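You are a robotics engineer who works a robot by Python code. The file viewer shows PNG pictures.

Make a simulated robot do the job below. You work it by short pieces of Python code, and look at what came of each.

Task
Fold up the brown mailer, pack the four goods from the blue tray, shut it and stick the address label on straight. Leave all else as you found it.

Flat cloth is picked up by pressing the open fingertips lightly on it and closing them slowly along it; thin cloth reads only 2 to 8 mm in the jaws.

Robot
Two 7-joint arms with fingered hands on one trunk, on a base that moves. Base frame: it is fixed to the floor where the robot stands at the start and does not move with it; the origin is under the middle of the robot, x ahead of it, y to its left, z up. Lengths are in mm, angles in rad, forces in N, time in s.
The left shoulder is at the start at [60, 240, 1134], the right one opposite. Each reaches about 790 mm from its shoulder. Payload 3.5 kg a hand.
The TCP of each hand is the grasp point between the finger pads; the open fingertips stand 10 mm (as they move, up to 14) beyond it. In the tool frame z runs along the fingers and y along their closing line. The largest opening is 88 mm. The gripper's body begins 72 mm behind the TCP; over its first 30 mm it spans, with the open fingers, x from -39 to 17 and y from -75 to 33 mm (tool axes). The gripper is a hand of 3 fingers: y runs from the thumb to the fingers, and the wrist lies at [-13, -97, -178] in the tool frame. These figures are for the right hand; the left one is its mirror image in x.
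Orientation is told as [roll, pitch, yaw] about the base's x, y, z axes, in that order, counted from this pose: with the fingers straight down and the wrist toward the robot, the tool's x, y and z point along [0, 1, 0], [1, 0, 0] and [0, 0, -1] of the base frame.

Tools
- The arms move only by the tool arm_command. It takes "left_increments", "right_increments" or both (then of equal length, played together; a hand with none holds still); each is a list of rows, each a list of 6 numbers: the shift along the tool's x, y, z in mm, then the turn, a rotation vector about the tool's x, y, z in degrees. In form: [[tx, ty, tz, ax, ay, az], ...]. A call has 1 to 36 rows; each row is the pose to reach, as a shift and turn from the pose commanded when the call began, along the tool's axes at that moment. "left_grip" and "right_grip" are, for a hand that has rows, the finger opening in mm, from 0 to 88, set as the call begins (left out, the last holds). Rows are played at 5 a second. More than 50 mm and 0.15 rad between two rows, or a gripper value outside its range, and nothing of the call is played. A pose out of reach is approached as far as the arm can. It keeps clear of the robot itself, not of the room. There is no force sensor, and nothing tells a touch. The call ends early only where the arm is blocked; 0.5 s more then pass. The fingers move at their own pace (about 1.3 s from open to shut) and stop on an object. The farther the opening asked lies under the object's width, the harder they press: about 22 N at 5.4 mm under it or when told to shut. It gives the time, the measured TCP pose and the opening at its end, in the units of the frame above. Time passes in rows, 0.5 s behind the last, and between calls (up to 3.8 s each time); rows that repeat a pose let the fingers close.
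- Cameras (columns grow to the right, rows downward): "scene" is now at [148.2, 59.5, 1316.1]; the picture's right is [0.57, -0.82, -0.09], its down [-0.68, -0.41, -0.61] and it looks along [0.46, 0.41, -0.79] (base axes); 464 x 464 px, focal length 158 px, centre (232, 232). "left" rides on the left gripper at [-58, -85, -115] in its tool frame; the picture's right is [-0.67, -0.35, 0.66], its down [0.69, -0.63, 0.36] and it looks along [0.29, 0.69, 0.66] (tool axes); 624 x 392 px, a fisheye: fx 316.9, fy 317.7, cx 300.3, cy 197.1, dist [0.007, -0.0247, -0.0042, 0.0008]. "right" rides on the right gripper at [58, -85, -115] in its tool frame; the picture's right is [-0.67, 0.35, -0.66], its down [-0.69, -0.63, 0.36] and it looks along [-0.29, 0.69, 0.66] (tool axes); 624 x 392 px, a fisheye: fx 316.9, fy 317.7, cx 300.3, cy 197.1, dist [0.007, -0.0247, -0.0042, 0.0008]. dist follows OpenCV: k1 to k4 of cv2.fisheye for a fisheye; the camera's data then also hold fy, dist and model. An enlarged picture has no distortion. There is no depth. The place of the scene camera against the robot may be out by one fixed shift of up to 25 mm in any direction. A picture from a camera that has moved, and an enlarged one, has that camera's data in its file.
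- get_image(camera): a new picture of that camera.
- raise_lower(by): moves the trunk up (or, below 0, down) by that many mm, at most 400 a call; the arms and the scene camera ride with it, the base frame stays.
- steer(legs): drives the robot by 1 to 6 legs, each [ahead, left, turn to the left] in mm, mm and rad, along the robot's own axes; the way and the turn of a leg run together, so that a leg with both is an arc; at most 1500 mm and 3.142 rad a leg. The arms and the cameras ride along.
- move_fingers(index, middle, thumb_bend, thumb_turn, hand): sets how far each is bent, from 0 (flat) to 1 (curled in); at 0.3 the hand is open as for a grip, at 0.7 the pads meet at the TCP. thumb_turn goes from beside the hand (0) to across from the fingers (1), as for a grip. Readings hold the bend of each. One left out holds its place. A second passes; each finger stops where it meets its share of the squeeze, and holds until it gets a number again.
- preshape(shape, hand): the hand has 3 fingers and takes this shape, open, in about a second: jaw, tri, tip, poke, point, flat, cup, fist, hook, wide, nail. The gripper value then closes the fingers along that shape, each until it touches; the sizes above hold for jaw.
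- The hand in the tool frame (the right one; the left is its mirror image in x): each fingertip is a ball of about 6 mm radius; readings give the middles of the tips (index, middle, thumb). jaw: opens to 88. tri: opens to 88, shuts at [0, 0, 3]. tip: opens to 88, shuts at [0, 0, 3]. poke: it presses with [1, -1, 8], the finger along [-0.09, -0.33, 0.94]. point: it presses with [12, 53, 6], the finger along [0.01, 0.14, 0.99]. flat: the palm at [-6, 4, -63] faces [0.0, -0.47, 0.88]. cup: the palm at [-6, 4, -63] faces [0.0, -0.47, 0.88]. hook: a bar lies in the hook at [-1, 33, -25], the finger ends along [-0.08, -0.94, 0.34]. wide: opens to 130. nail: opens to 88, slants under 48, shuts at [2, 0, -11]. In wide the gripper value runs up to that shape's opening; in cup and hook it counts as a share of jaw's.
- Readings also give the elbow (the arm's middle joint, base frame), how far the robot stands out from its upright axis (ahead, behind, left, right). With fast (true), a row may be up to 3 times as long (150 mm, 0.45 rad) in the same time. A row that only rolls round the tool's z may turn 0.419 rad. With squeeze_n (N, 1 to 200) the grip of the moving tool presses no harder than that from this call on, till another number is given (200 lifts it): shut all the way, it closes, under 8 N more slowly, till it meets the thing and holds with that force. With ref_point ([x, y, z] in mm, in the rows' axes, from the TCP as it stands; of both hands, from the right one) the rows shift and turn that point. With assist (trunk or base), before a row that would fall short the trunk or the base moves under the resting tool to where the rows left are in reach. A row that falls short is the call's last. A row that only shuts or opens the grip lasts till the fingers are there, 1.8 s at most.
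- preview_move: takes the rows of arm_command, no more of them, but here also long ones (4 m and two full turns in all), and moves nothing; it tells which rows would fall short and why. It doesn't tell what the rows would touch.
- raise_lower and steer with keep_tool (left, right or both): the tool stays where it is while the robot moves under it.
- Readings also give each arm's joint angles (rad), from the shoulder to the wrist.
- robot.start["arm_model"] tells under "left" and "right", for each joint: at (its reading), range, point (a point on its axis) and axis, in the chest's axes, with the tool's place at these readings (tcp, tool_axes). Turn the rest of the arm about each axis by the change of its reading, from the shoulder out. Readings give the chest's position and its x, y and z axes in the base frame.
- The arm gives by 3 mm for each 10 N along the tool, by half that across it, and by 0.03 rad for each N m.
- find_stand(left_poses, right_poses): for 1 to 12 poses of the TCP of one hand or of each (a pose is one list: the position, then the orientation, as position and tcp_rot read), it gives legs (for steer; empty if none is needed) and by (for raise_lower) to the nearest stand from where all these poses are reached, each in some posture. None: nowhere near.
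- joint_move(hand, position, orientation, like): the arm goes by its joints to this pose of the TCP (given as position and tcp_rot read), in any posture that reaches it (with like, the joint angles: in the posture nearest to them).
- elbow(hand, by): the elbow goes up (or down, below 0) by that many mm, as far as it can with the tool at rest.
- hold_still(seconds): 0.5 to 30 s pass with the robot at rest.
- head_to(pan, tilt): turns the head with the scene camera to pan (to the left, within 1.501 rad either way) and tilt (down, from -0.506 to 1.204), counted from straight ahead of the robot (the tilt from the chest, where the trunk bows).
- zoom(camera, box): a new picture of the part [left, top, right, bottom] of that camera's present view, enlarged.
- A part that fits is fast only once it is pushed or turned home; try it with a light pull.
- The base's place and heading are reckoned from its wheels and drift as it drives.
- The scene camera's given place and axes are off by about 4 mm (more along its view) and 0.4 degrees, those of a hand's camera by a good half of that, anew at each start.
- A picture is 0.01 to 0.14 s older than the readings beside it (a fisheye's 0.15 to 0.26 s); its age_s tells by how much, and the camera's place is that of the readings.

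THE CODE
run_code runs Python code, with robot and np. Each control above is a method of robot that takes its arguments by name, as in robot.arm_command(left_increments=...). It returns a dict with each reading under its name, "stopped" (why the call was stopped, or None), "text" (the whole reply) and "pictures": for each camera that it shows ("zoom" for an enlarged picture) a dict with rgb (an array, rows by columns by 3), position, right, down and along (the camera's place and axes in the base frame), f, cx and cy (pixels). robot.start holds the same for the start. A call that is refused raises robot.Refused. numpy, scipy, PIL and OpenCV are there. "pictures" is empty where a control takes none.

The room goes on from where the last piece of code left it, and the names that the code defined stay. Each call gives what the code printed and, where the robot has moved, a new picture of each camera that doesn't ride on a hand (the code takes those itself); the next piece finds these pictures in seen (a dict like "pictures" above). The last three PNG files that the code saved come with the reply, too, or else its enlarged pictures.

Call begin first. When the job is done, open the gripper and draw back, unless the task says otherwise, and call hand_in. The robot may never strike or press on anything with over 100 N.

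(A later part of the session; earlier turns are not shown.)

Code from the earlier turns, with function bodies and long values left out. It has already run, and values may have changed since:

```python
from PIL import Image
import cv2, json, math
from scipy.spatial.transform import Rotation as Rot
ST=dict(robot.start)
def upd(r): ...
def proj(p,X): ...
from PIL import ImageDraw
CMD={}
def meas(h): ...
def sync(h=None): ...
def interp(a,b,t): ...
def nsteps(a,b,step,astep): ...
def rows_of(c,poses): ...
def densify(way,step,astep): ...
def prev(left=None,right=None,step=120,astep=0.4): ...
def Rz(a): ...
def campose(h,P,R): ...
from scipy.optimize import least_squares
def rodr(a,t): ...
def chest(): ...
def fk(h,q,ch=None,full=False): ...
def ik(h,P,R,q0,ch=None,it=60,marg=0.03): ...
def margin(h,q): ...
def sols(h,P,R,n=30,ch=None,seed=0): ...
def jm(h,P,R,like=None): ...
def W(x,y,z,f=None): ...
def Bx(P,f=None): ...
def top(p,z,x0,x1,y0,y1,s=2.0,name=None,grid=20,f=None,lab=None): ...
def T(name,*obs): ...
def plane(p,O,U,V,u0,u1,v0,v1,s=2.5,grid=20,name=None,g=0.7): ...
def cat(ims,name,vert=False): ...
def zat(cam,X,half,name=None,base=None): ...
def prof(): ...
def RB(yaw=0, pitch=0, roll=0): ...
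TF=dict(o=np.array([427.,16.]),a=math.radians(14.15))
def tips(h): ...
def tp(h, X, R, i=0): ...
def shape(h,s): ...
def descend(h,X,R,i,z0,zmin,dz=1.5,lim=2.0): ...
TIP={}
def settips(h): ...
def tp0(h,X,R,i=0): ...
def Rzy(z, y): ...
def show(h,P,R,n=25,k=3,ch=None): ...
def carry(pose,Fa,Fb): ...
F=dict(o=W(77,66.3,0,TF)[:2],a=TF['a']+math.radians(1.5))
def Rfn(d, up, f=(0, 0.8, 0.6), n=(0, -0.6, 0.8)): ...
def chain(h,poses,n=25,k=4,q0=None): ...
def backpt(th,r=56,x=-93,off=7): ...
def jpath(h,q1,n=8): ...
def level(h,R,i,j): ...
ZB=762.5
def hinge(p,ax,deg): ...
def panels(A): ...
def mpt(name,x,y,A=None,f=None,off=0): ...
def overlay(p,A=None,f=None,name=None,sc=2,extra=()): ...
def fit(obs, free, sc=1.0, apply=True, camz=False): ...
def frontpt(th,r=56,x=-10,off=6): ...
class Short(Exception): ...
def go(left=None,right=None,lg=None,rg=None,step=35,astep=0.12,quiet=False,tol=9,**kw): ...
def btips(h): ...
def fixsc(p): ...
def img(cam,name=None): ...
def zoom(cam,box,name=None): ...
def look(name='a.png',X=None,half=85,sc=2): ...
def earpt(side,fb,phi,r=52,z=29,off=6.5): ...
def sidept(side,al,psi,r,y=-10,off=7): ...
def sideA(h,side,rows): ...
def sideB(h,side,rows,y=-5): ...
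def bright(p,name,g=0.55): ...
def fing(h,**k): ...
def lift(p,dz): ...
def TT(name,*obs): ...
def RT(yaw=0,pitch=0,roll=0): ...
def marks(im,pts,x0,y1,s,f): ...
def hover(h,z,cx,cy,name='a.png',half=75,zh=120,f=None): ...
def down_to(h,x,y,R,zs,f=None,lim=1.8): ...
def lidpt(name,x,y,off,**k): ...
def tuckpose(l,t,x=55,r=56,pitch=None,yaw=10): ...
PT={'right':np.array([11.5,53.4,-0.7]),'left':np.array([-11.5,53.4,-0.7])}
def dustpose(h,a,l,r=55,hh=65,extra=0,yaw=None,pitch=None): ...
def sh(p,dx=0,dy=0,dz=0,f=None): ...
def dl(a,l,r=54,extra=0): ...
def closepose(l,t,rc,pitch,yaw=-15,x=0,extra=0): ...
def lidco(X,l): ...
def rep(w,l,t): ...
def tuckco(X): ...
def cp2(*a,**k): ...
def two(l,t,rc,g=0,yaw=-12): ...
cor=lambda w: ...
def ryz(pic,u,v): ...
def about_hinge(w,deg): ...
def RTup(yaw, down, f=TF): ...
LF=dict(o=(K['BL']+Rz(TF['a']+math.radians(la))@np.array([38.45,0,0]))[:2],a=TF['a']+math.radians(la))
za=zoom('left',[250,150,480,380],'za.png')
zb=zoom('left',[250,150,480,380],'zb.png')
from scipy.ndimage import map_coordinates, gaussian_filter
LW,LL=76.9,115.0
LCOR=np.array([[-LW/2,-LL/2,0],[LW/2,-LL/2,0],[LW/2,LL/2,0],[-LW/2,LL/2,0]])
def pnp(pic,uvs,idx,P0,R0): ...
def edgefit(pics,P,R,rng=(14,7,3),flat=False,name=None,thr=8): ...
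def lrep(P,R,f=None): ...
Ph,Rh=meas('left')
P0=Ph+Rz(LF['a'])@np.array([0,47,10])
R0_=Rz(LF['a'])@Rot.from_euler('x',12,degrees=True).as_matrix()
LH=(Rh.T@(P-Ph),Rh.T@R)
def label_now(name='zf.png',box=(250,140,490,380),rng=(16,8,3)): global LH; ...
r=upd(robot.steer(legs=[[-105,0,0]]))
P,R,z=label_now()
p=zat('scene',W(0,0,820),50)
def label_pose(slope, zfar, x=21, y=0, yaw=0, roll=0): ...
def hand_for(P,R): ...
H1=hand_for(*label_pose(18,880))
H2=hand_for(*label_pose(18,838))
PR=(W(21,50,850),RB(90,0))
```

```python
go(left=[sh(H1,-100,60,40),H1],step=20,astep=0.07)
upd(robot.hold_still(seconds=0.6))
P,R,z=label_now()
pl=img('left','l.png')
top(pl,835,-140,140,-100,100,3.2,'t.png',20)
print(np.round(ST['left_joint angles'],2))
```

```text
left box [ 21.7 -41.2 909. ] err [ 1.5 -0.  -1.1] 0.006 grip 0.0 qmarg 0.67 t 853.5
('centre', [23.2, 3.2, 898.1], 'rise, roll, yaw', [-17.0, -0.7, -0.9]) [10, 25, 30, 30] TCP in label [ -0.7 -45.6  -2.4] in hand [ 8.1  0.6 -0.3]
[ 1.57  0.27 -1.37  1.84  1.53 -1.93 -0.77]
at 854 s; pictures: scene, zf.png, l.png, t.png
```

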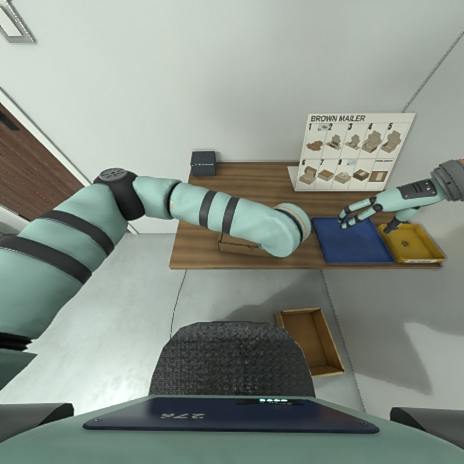

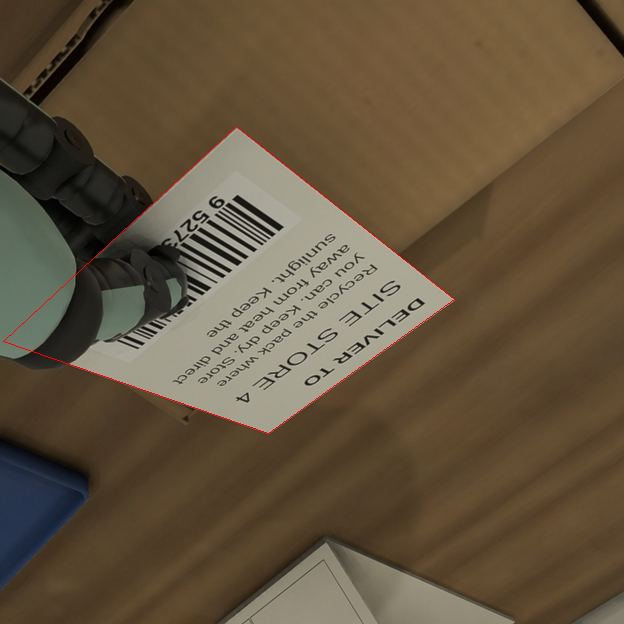

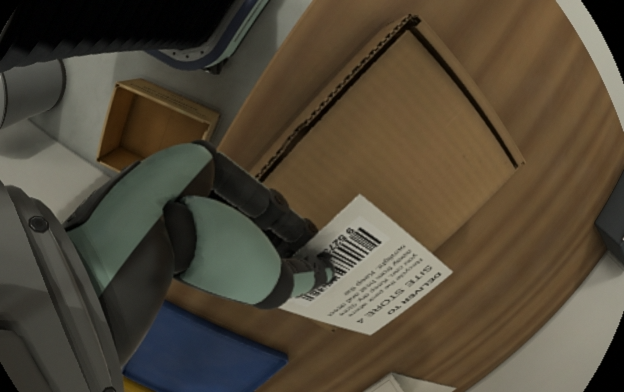

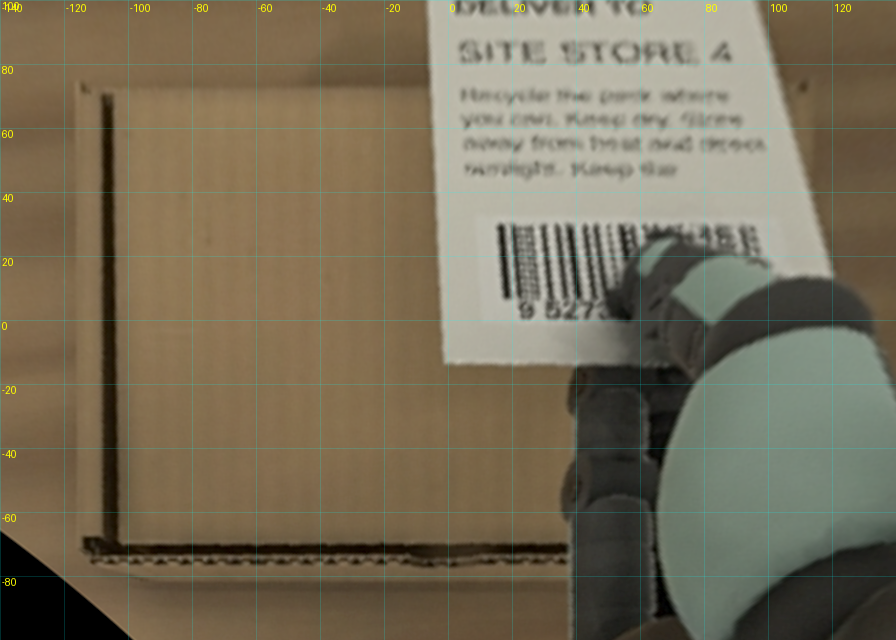

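```python
shape('right','point');settips('right');PT['right']=TIP['right'][0].copy();print(PT['right'])
Rp=RB(90,15)
def pin(x,y,z,R=None):
    R=Rp if R is None else R
    return (W(x,y,z)-R@PT['right'],R)
H2=hand_for(*label_pose(15,843,x=20))
go(left=H2,right=[pin(150,50,960),pin(40,50,900)],step=15)
upd(robot.hold_still(seconds=0.6))
P,R,z=label_now()
def edges(P,R): return (np.array([Bx(x) for x in P+LCOR@R.T])).round(1).tolist()
print(edges(P,R))
pl=img('left');top(pl,837,-140,140,-100,100,3.2,'t.png',20)
pr=img('right','r.png')
```

```text
[11.  51.6 -0.2]
left box [ 21.5 -42.3 866.2] err [ 2.2  0.4 -1.2] 0.005 grip 0.0 qmarg 0.63 t 859.2
right box [201.   61.  945.4] err [ 1.2  0.  -1.1] 0.003 grip 0.0 qmarg 1.03 t 859.2
('centre', [21.6, 2.9, 857.0], 'rise, roll, yaw', [-15.4, -1.0, 0.1]) [11, 25, 30, 30] TCP in label [  0.1 -45.8  -3.1] in hand [ 7.9 -0.1 -0.7]
[[-17.1, -52.6, 871.6], [59.8, -52.5, 873.0], [60.2, 58.3, 842.4], [-16.7, 58.2, 841.1]]
at 860 s; pictures: scene, zf.png, t.png, r.png
```

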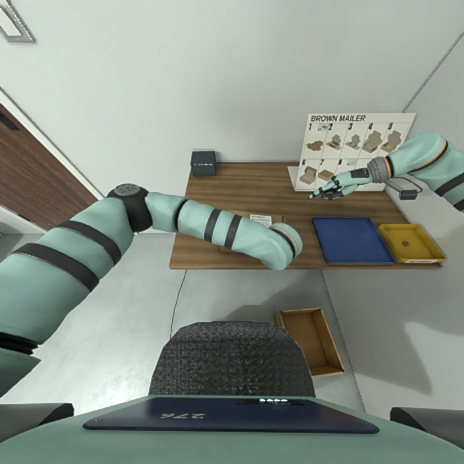

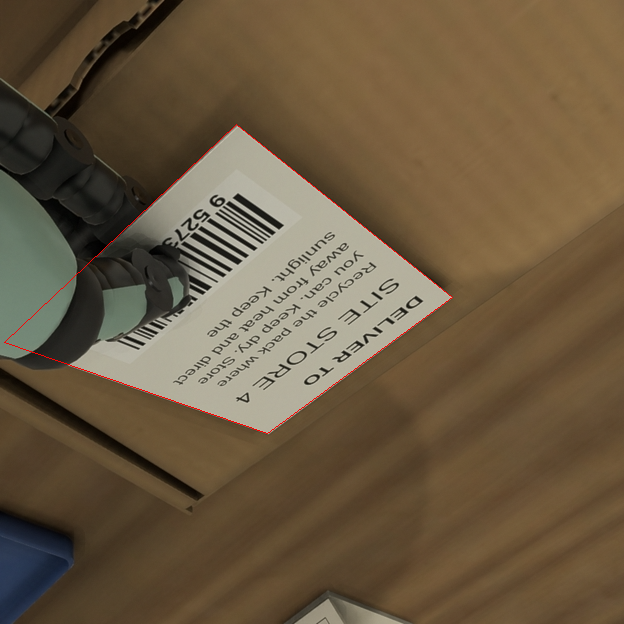

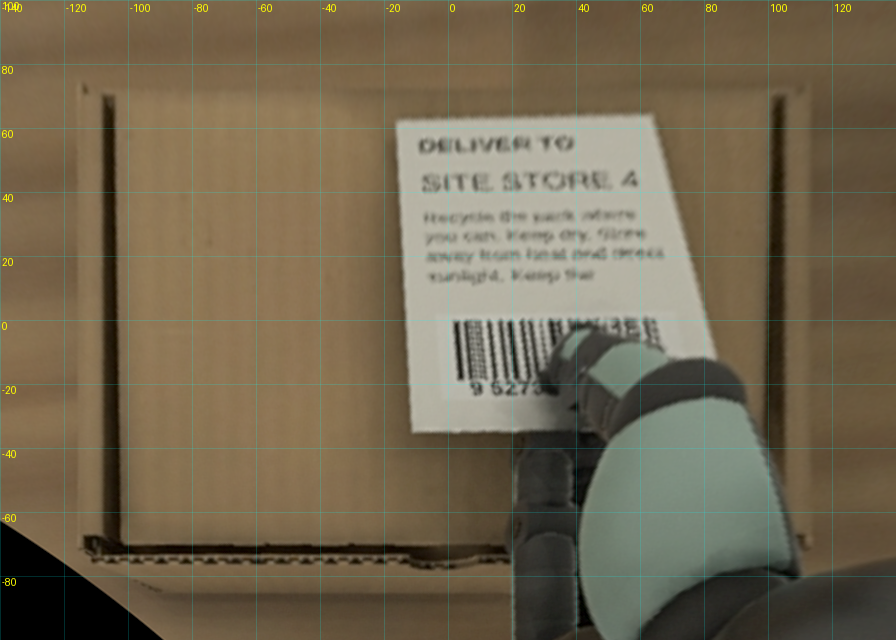

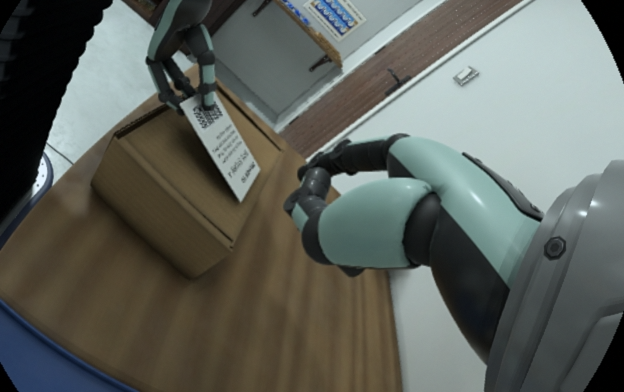

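```python
go(left=sh(H2,-2,0,-3),step=2)
go(left=sh(H2,-2,0,-8),step=2)
upd(robot.hold_still(seconds=0.6))
P,R,z=label_now();print(edges(P,R))
go(right=pin(40,50,890),step=20)
upd(robot.hold_still(seconds=0.5));settips('right');PT['right']=TIP['right'][0].copy();print(PT['right'],btips('right'))
pl=img('left');top(pl,836,-140,140,-100,100,3.2,'t.png',20)
pr=img('right','r.png')
```

```text
left box [ 19.2 -42.3 863.9] err [ 1.9  0.3 -0.5] 0.005 grip 0.0 qmarg 0.63 t 860.4
left box [ 19.1 -42.4 858.1] err [ 1.8  0.2 -1.3] 0.005 grip 0.0 qmarg 0.63 t 862.2
('centre', [18.6, 1.5, 849.7], 'rise, roll, yaw', [-13.5, -0.2, 1.7]) [11, 25, 30, 30] TCP in label [ -0.8 -44.7  -1.6] in hand [ 9.8 -0.   1. ]
[[-18.3, -55.5, 863.0], [58.6, -53.3, 863.2], [55.4, 58.5, 836.4], [-21.4, 56.3, 836.1]]
right box [ 89.3  60.8 874.9] err [-0.5 -0.2 -1.6] 0.001 grip 0.0 qmarg 1.0 t 864.6
[11.  51.6 -0.2] [[ 39.6  49.7 126.2]
 [107.4  68.8 157.8]
 [ 70.9  46.2 141.6]]
at 865 s; pictures: scene, zf.png, t.png, r.png
```

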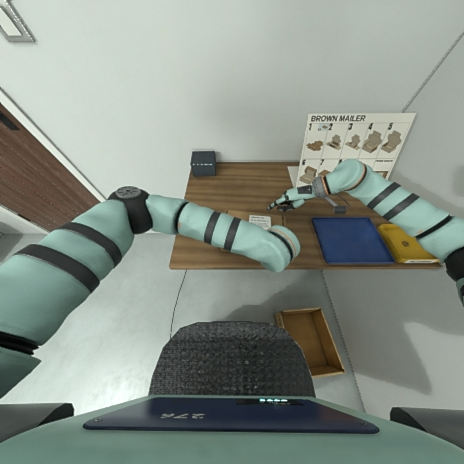

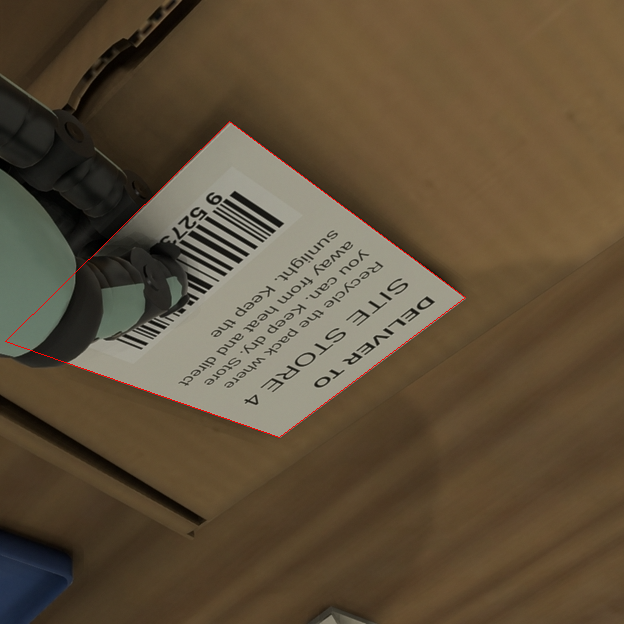

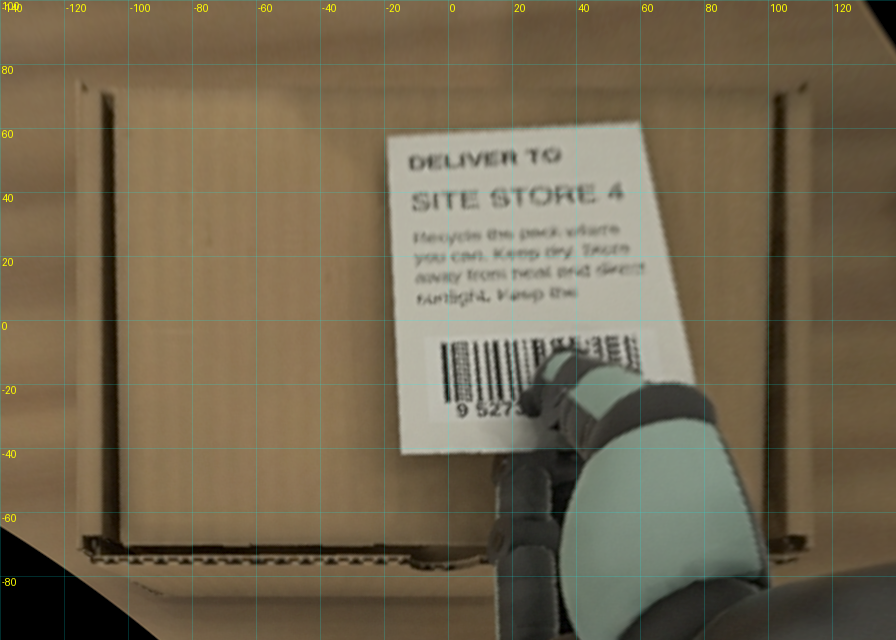

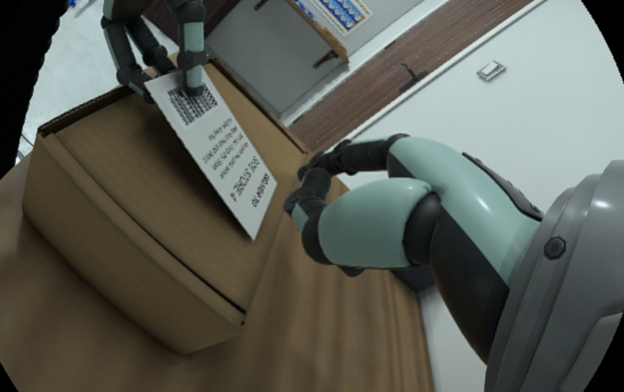

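```python
P,R,z=label_now();print(edges(P,R))
go(left=sh(H2,-2,-0.5,-11),step=2)
upd(robot.hold_still(seconds=0.6))
P,R,z=label_now();print(edges(P,R))
upd(robot.hold_still(seconds=0.6))
P,R,z=label_now();print(edges(P,R))
print(btips('left'))
pr=img('right');zr=zat('right',W(20,-20,845),90,'zr.png')
```

```text
('centre', [19.6, 2.2, 850.1], 'rise, roll, yaw', [-12.6, -2.2, 0.6]) [11, 26, 30, 30] TCP in label [ -0.7 -45.3  -1.5] in hand [10.7 -1.5 -0.7]
[[-18.7, -54.3, 861.1], [58.1, -53.5, 864.1], [57.9, 58.7, 839.0], [-19.0, 57.9, 836.0]]
left box [ 18.8 -42.2 855.8] err [ 1.5  1.  -0.6] 0.005 grip 0.0 qmarg 0.63 t 865.8
('centre', [19.1, 3.1, 849.7], 'rise, roll, yaw', [-10.9, -2.9, 0.8]) [11, 26, 30, 30] TCP in label [ -0.6 -45.7  -2.6] in hand [12.4 -2.1 -0.7]
[[-19.1, -53.9, 858.6], [57.7, -52.8, 862.5], [57.2, 60.2, 840.7], [-19.6, 59.0, 836.8]]
('centre', [19.1, 3.1, 849.6], 'rise, roll, yaw', [-10.9, -2.9, 0.8]) [11, 26, 30, 30] TCP in label [ -0.6 -45.7  -2.6] in hand [12.4 -2.1 -0.7]
[[-19.1, -53.9, 858.6], [57.7, -52.8, 862.4], [57.2, 60.2, 840.6], [-19.6, 59.0, 836.8]]
[[ 12.8 -40.2  89.6]
 [ 27.8 -38.7  89.6]
 [ 18.3 -37.7  99. ]]
at 867 s; pictures: scene, zf.png, zr.png
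```

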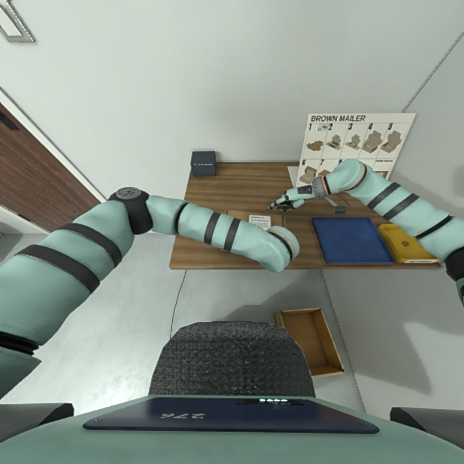

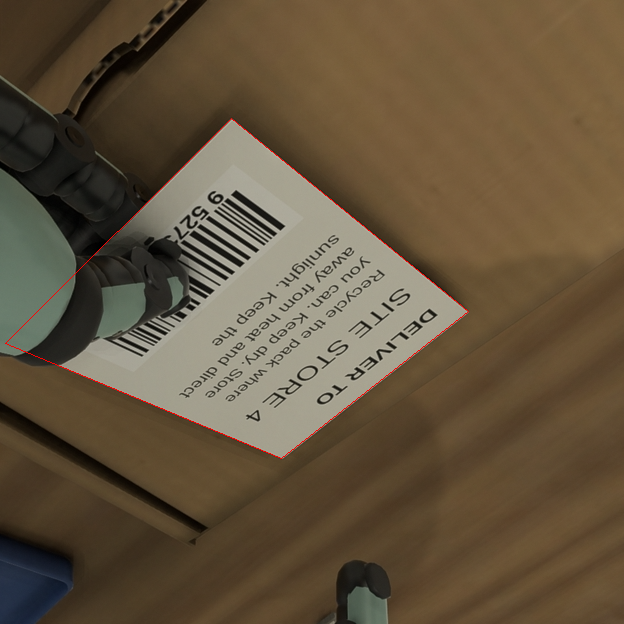

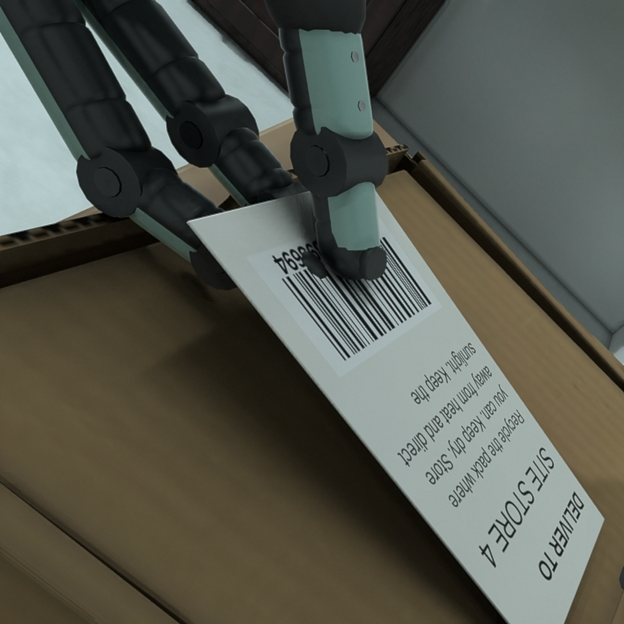

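```python
go(left=sh(H2,-2,-1.7,-11),step=2)
go(right=[pin(23,51,870),pin(23,51,853)],step=10)
for zt in (849,847,845,843.5):
    go(right=pin(23,51,zt),step=2,quiet=True);print(zt,btips('right')[0].round(1),(meas('right')[0]-CMD['right'][0]).round(1))
upd(robot.hold_still(seconds=0.6))
P,R,z=label_now();print(edges(P,R))
zr=zat('right',W(20,20,845),110,'zr.png')
```

```text
left box [ 19.  -42.7 854.7] err [ 1.7  1.6 -1.7] 0.007 grip 0.0 qmarg 0.63 t 867.3
right box [ 72.8  62.2 837.4] err [ 0.   0.2 -2.1] 0.001 grip 0.0 qmarg 1.07 t 868.7
849 [24.3 49.2 84.7] [ 1.5 -1.6 -1.8]
847 [24.1 50.9 83. ] [ 1.1  0.1 -1.5]
845 [23.9 50.1 81.6] [ 0.9 -0.7 -0.9]
843.5 [24.8 50.3 81.1] [ 1.8 -0.4  0. ]
('centre', [19.0, 0.5, 849.1], 'rise, roll, yaw', [-11.9, -0.5, 0.3]) [11, 19, 15, 30] TCP in label [ -0.1 -43.7  -3.5] in hand [11.5  0.3 -0.5]
[[-19.3, -56.0, 860.6], [57.6, -55.6, 861.3], [57.2, 57.0, 837.6], [-19.7, 56.5, 837.0]]
at 872 s; pictures: scene, zf.png, zr.png
```

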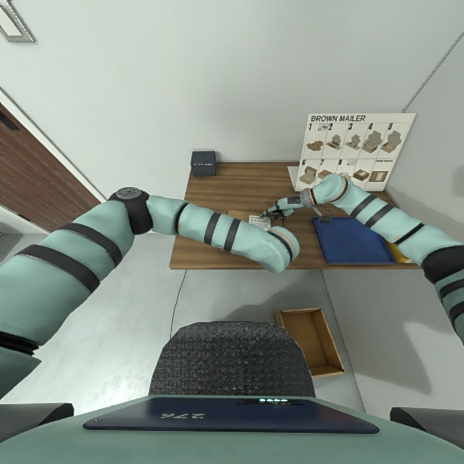

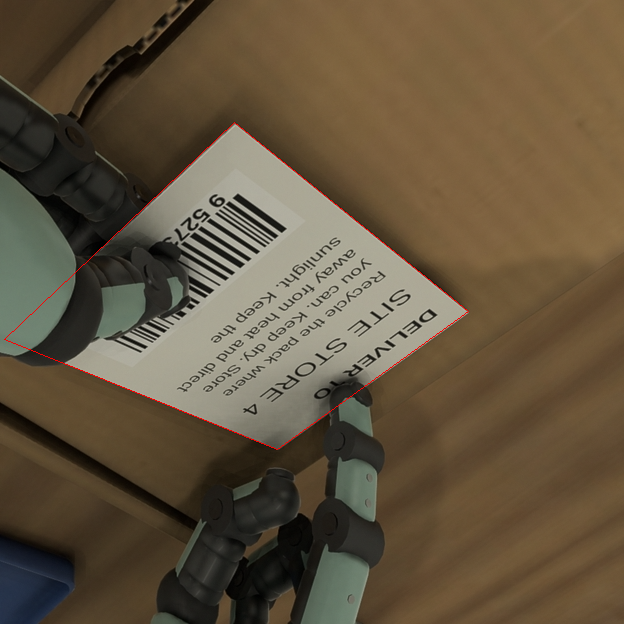

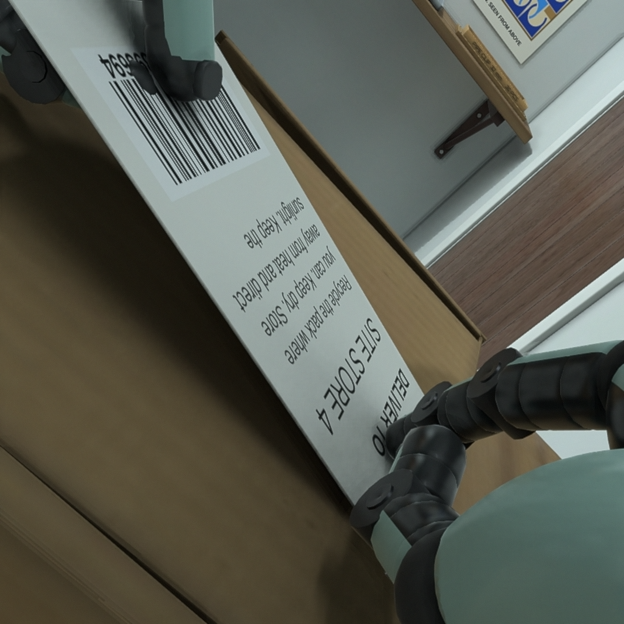

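```python
Pl,Rl_=P,R
r=upd(robot.move_fingers(thumb_bend=0.45,hand='left'));print(ST['left_bend'],btips('left'))
upd(robot.hold_still(seconds=0.5))
def label_world(P,R,name='zf.png',box=(230,100,510,380),rng=(16,8,3)):
    z=zoom('left',list(box));P,R,info=edgefit(z,P,R,rng=rng,name=name);print(lrep(P,R),info,edges(P,R));return P,R
Pl,Rl_=label_world(Pl,Rl_,'z0.png')
L3=CMD['left']
go(left=sh(L3,0,-8,-2),step=2.5)
upd(robot.hold_still(seconds=0.5));print(btips('left'))
Pl,Rl_=label_world(Pl,Rl_)
zr=zat('right',W(20,0,845),120,'zr.png')
```

```text
[0.71, 0.71, 0.69, 1.0] [[ 14.  -40.3  91.9]
 [ 27.8 -41.3  88.5]
 [ 19.3 -30.  112.1]]
('centre', [18.9, 1.1, 852.0], 'rise, roll, yaw', [-15.0, 0.1, 0.3]) [12, 10, 15, 30] [[-19.2, -54.7, 867.0], [57.7, -54.2, 866.9], [57.0, 56.8, 837.0], [-19.9, 56.4, 837.2]]
left box [ 19.9 -52.5 854. ] err [ 2.5 -0.1 -0.4] 0.006 grip 21.2 qmarg 0.62 t 874.8
[[ 15.1 -49.5  90. ]
 [ 28.5 -50.8  87.9]
 [ 22.2 -35.1 123.6]]
('centre', [18.9, 1.2, 849.5], 'rise, roll, yaw', [-12.3, -0.1, 0.5]) [21, 2, 14, 30] [[-19.0, -55.3, 861.8], [57.9, -54.6, 861.9], [56.9, 57.7, 837.3], [-20.0, 57.0, 837.2]]
at 875 s; pictures: scene, z0.png, zf.png, zr.png
```

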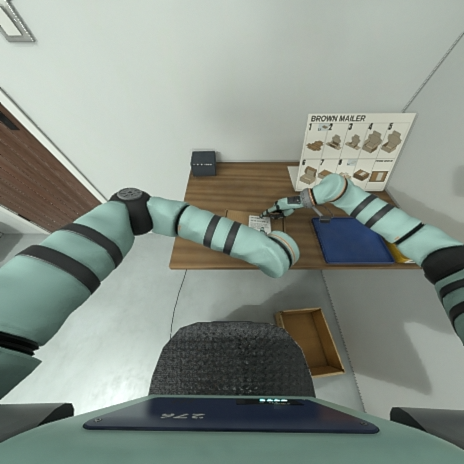

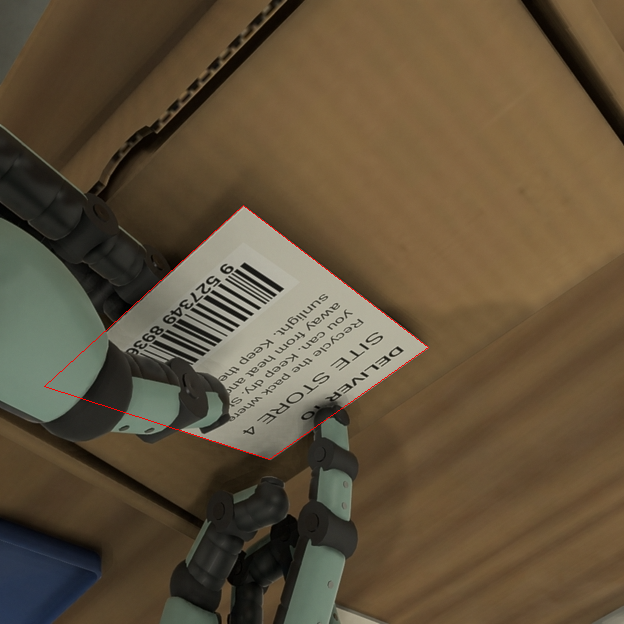

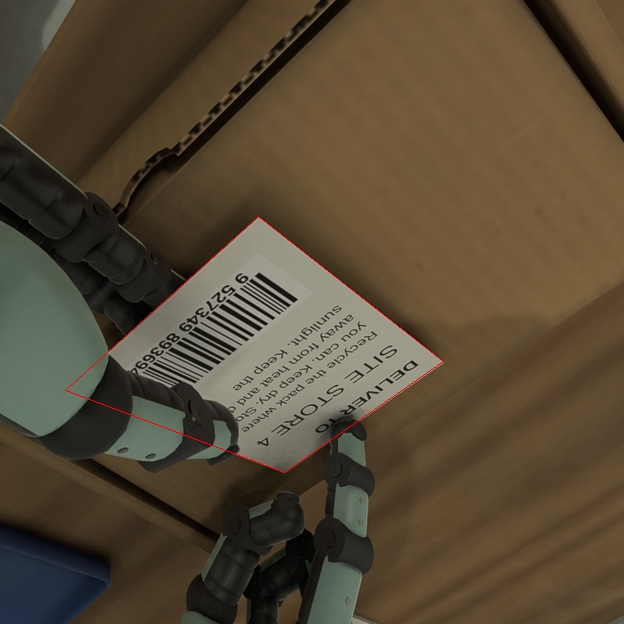

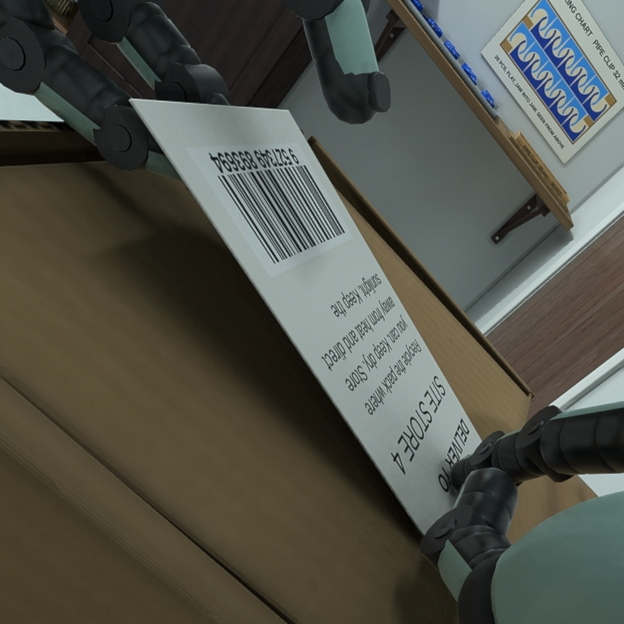

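```python
go(left=[sh(L3,0,-17,-3),sh(L3,0,-32,-3)],step=2)
upd(robot.hold_still(seconds=0.8));print(btips('left'),btips('right')[0])
Pf,Rf=label_pose(-1.8,836.5,x=19,y=0)
Pl,Rl_=label_world(Pf,Rf,box=(250,100,530,380))
zr=zat('right',W(20,0,845),120,'zr.png')
```

```text
left box [ 18.6 -77.  852.4] err [ 1.3 -0.6 -1. ] 0.006 grip 22.4 qmarg 0.61 t 878.2
[[ 13.4 -74.   88.4]
 [ 27.2 -74.1  87.3]
 [ 20.9 -59.6 122.2]] [23.8 50.5 81.2]
('centre', [19.5, 3.7, 833.4], 'rise, roll, yaw', [2.2, -0.1, 1.0]) [23, 11, 15, 30] [[-18.0, -54.4, 831.2], [58.9, -53.1, 831.3], [56.9, 61.8, 835.7], [-20.0, 60.5, 835.5]]
at 879 s; pictures: scene, zf.png, zr.png
```

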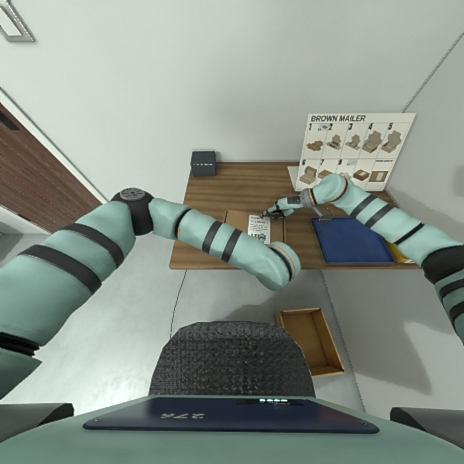

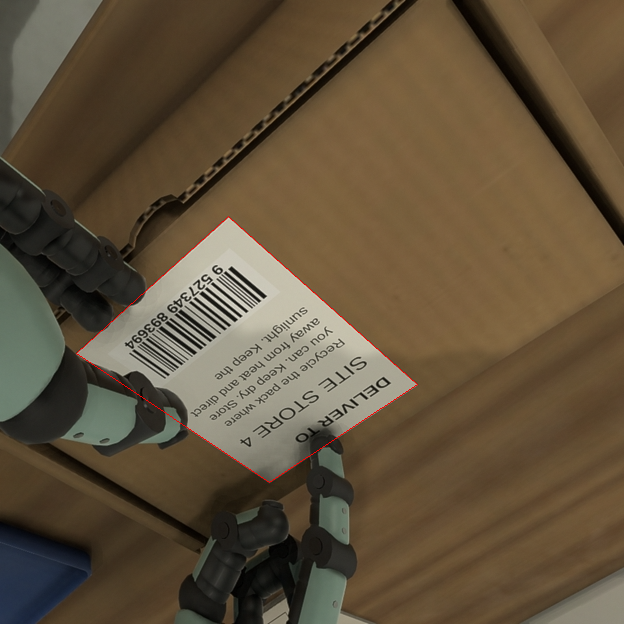

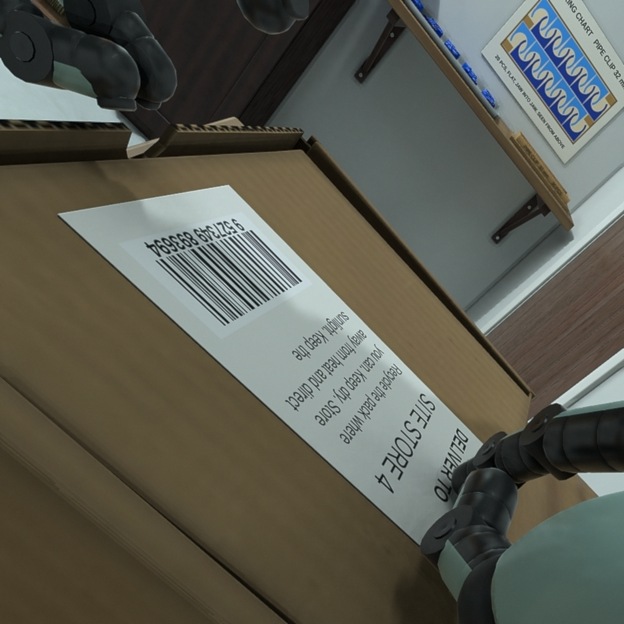

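```python
pl=img('left')
plane(pl,W(0,0,833.3),Rz(F['a'])@np.array([1.,0,0]),Rz(F['a'])@np.array([0,1,0.036]),-130,130,-90,90,s=3.5,name='t0.png')
go(left=[sh(L3,0,-35,40),sh(L3,-220,0,90)],step=25)
upd(robot.hold_still(seconds=0.5))
p=zat('scene',W(0,0,830),42)
plane(p,W(0,0,833.3),Rz(F['a'])@np.array([1.,0,0]),Rz(F['a'])@np.array([0,1,0.036]),-130,130,-90,90,s=3.5,name='t.png')
```

```text
left box [-202.2  -44.4  945.8] err [ 0.5 -0.1 -0.6] 0.007 grip 22.4 qmarg 0.16 t 881.9
at 882 s; pictures: scene, t0.png, t.png
```

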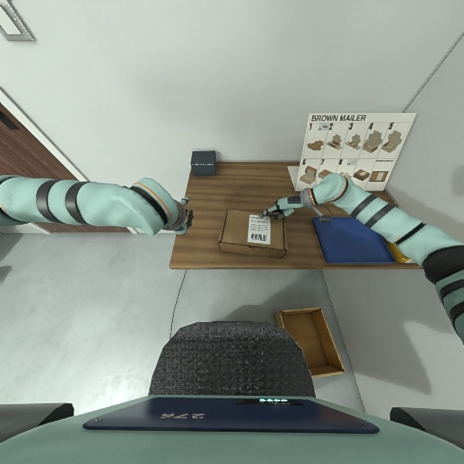

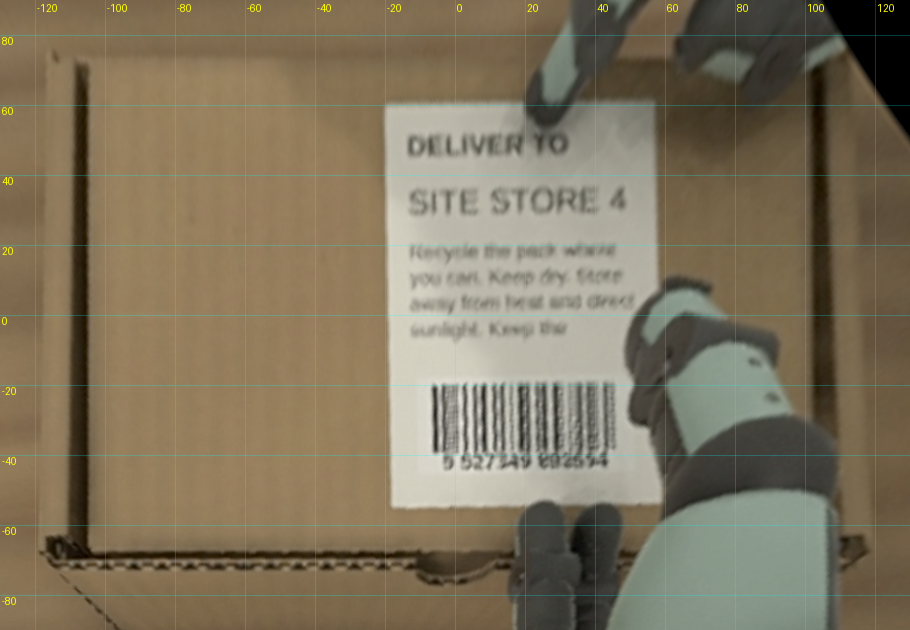

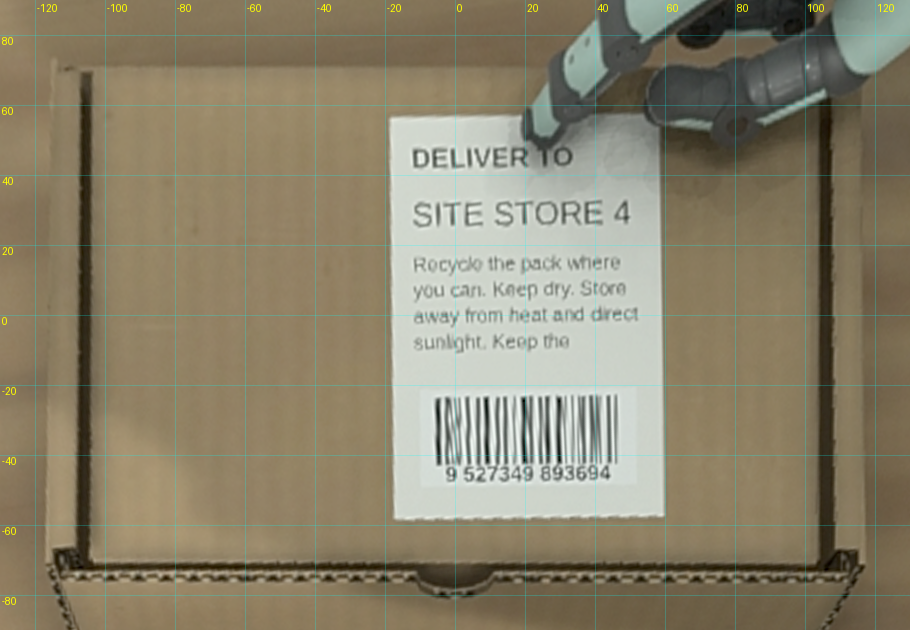

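```python
def press(x,y,depth=5.5,hold=4):
    zc=833.3+0.036*y+6.5
    go(right=[pin(x,y,zc+12),pin(x,y,zc+4)],step=20,quiet=True)
    e0=(meas('right')[0]-CMD['right'][0])[2]
    go(right=[pin(x,y,zc+1.5-depth)]+[pin(x,y,zc+1.5-depth)]*hold,step=3,quiet=True)
    e1=(meas('right')[0]-CMD['right'][0])[2]
    print((x,y),'tip',btips('right')[0].round(1),'force about',round((e1-e0)/0.3),'N')
    go(right=pin(x,y,zc+12),step=8,quiet=True)
go(right=[pin(23,51,840.5)]*4,step=3);print(btips('right')[0])
go(right=pin(23,51,855),step=6)
press(20.5,0,depth=6.5,hold=8)
p=zat('scene',W(0,0,830),42)
plane(p,W(0,0,833.3),Rz(F['a'])@np.array([1.,0,0]),Rz(F['a'])@np.array([0,1,0.036]),-130,130,-90,90,s=3.5,name='t.png')
```

```text
right box [ 73.5  63.1 826.9] err [ 0.7  1.1 -0.1] 0.002 grip 0.0 qmarg 1.09 t 883.6
[22.7 51.1 78.3]
right box [ 73.7  61.6 840.7] err [ 0.9 -0.4 -0.8] 0.003 grip 0.0 qmarg 1.05 t 884.5
(20.5, 0) tip [18.9  0.3 74.1] force about 0 N
at 889 s; pictures: scene, t.png
```

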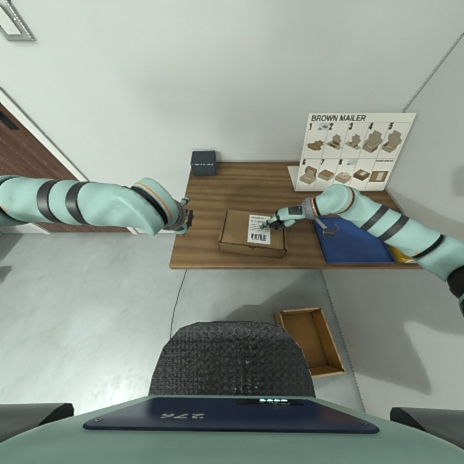

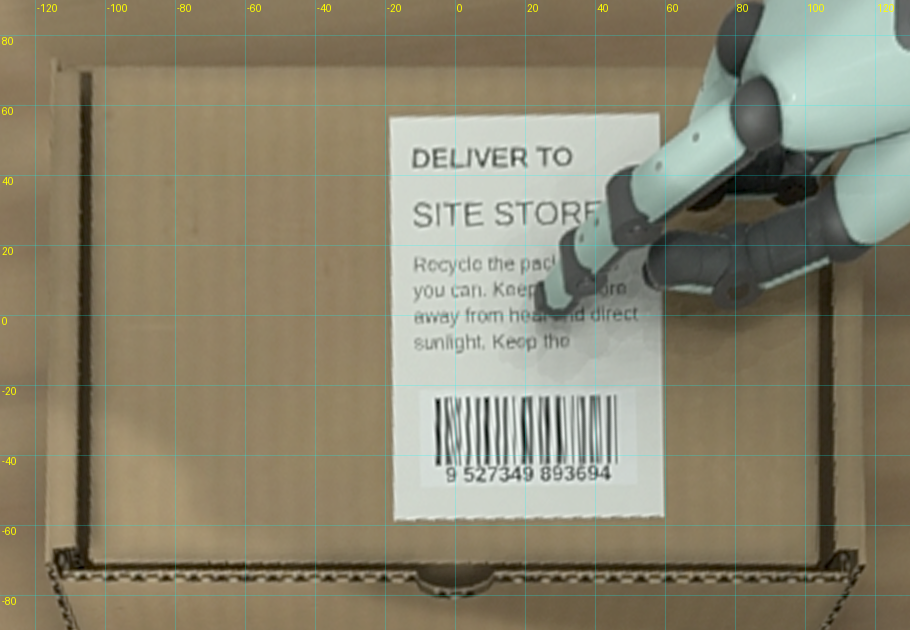

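```python
go(right=pin(20.5,0,843),step=8,quiet=True)
for zt in (843,839,836,833,831,829,827):
    go(right=[pin(20.5,0,zt)]*2,step=4,quiet=True)
    e=Rz(-F['a'])@(meas('right')[0]-CMD['right'][0]);ang=Rot.from_matrix(meas('right')[1].T@CMD['right'][1]).magnitude()
    print(zt,'tip z',round(btips('right')[0][2]+ZB,1),'err',e.round(1),round(ang,3),ST['right_fingertips'][0],ST['right_bend'])
    if e[2]>3: break
upd(robot.hold_still(seconds=1))
zr=zat('right',W(20,0,835),130,'zr.png')
zl=zat('left',W(20,0,835),110,'zl.png')
```

```text
843 tip z 842.8 err [-0.1  0.1 -0.6] 0.003 [10.9, 52.1, -0.4] [0.29, 1.0, 0.98, 0.87]
839 tip z 839.3 err [ 0.8 -0.7  0.4] 0.003 [10.6, 53.3, 0.5] [0.29, 1.0, 0.98, 0.87]
836 tip z 838.6 err [-0.  -0.3  0.6] 0.007 [11.6, 53.9, -1.3] [0.28, 1.0, 0.98, 0.87]
833 tip z 838.7 err [ 0.4 -0.8  2.6] 0.015 [11.9, 55.4, -1.5] [0.27, 1.0, 0.98, 0.87]
831 tip z 838.4 err [-0.5 -1.   4.3] 0.023 [10.6, 54.4, -1.4] [0.28, 1.0, 0.98, 0.87]
at 894 s; pictures: scene, zr.png, zl.png
```

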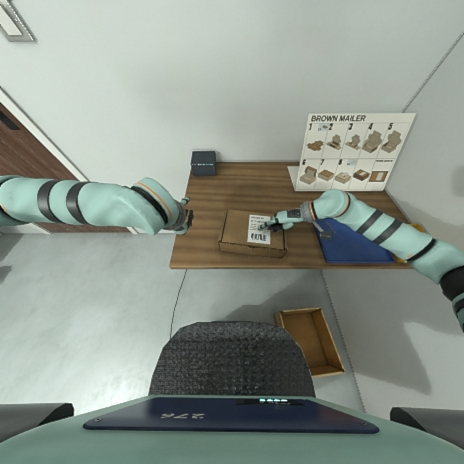

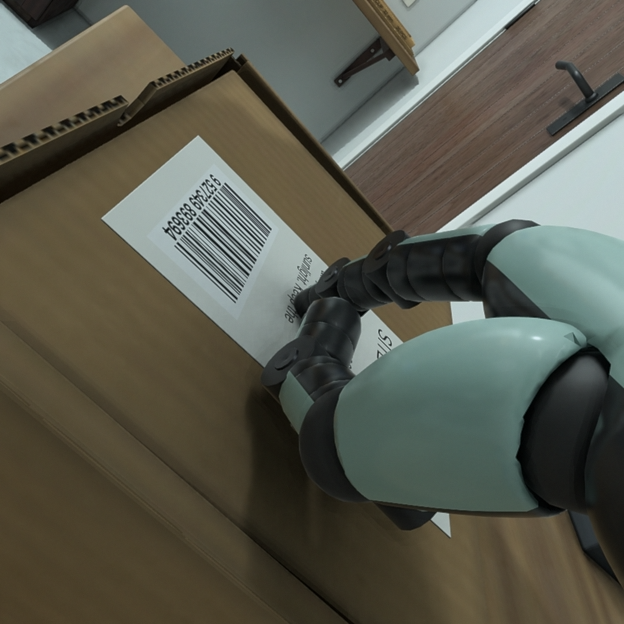

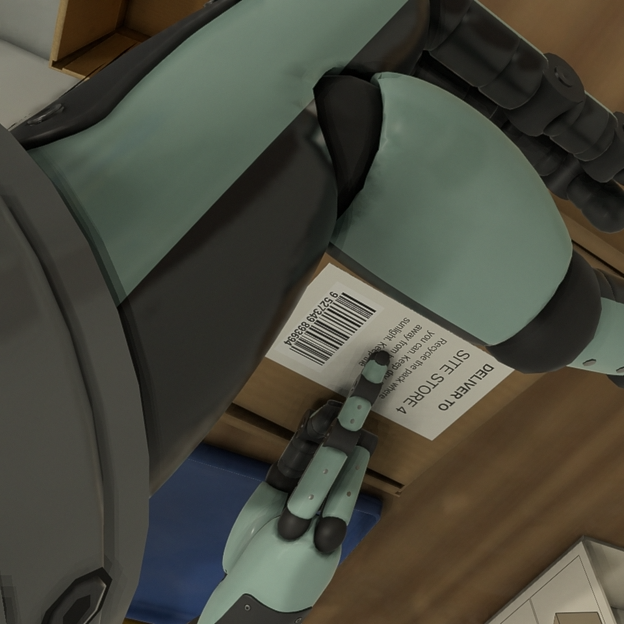

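```python
go(right=pin(20.5,0,851),step=6,quiet=True)
def press(x,y,depth=8,hold=3):
    zc=838.8+0.036*y
    go(right=[pin(x,y,zc+12),pin(x,y,zc+3)],step=20,quiet=True)
    go(right=[pin(x,y,zc-depth)]*(1+hold),step=4,quiet=True)
    e=(meas('right')[0]-CMD['right'][0])[2];ang=Rot.from_matrix(meas('right')[1].T@CMD['right'][1]).magnitude()
    print((x,y),'tip',btips('right')[0].round(1),round(e,1),round(ang,3))
    go(right=pin(x,y,zc+12),step=8,quiet=True)
for j,y in enumerate((48,24,0,-24,-48)):
    for x in (-7,20.5,48)[::(1 if j%2==0 else -1)]:
        if (x,y)!=(20.5,0): press(x,y)
go(right=pin(110,-20,900),step=20)
upd(robot.hold_still(seconds=0.5))
p=zat('scene',W(0,0,830),42)
plane(p,W(0,0,833.3),Rz(F['a'])@np.array([1.,0,0]),Rz(F['a'])@np.array([0,1,0.036]),-130,130,-90,90,s=3.5,name='t.png')
```

```text
(-7, 48) tip [-10.1  47.8  76.4] 3.8 0.016
(20.5, 48) tip [16.7 45.1 76.1] 3.0 0.015
(48, 48) tip [44.9 46.9 76.7] 3.0 0.015
(48, 24) tip [45.6 22.5 75.9] 4.1 0.019
(20.5, 24) tip [17.2 21.9 74.7] 2.8 0.017
(-7, 24) tip [-9.4 24.  73.9] 1.3 0.016
(-7, 0) tip [-12.2  -1.7  73.9] 2.7 0.018
(48, 0) tip [45.5 -0.7 74.2] 2.7 0.016
(48, -24) tip [ 45.6 -27.1  74.6] 4.6 0.019
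(20.5, -24) tip [ 17.1 -25.5  74.7] 3.7 0.017
(-7, -24) tip [ -8.4 -26.4  72. ] 2.8 0.018
(-7, -48) tip [-10.7 -48.9  73.1] 4.2 0.018
(20.5, -48) tip [ 16.6 -49.2  72.7] 2.6 0.017
(48, -48) tip [ 44.7 -49.6  72.3] 2.5 0.017
right box [159.4  -9.6 885.4] err [-0.4 -0.6 -1.1] 0.003 grip 80.7 qmarg 0.7 t 949.5
at 950 s; pictures: scene, t.png
```

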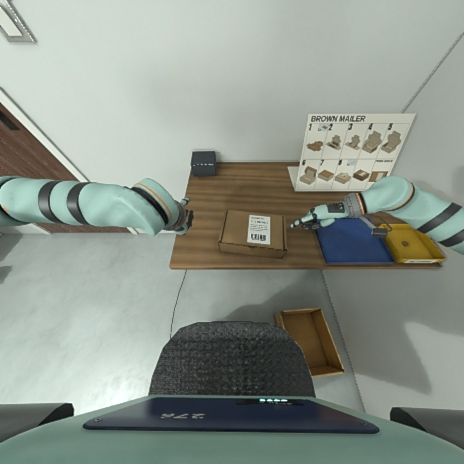

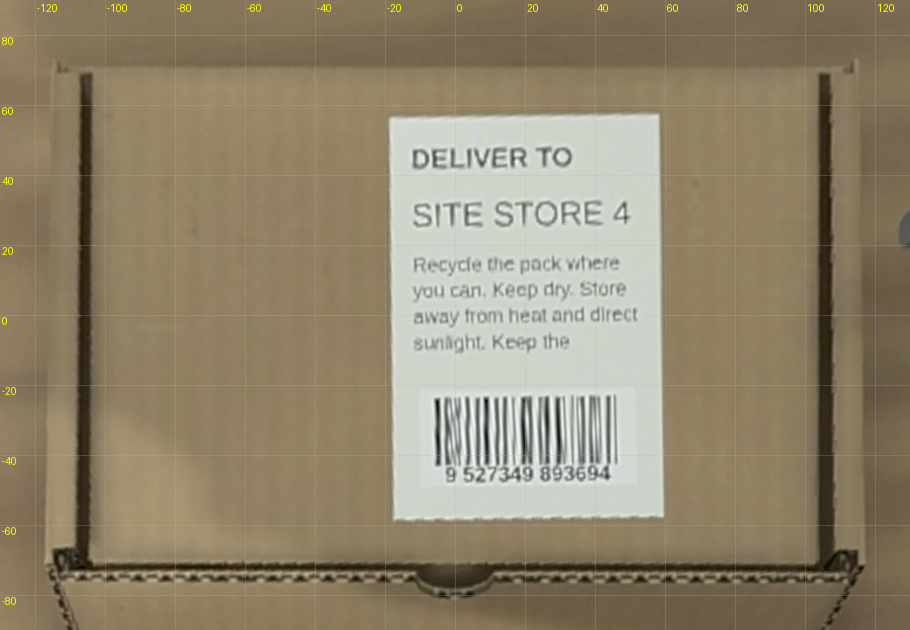

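```python
zc=838.8+0.036*-45
go(right=[pin(48,-45,zc+25),pin(48,-45,zc+3)],step=20,quiet=True)
go(right=[pin(48,-45,zc-2.5)]*2,step=3)
go(right=pin(36,-45,zc-2.5),step=2);print(btips('right')[0])
go(right=[pin(36,-45,zc+15),pin(130,-20,910)],step=15)
upd(robot.hold_still(seconds=0.5))
p=zat('scene',W(0,0,830),42)
plane(p,W(0,0,833.3),Rz(F['a'])@np.array([1.,0,0]),Rz(F['a'])@np.array([0,1,0.036]),-130,130,-90,90,s=3.5,name='t.png')
zr=zat('right',W(60,0,810),130,'zr.png')
```

```text
right box [ 96.1 -34.9 821.2] err [-1.7 -0.9  0.1] 0.006 grip 0.0 qmarg 0.66 t 952.6
right box [ 84.9 -35.8 820.8] err [-0.9 -1.8 -0.3] 0.008 grip 80.7 qmarg 0.65 t 954.2
[ 35.6 -47.9  72.1]
right box [178.4 -10.7 895.8] err [-1.4 -1.7 -0.7] 0.002 grip 0.0 qmarg 0.71 t 956.6
at 957 s; pictures: scene, t.png, zr.png
```

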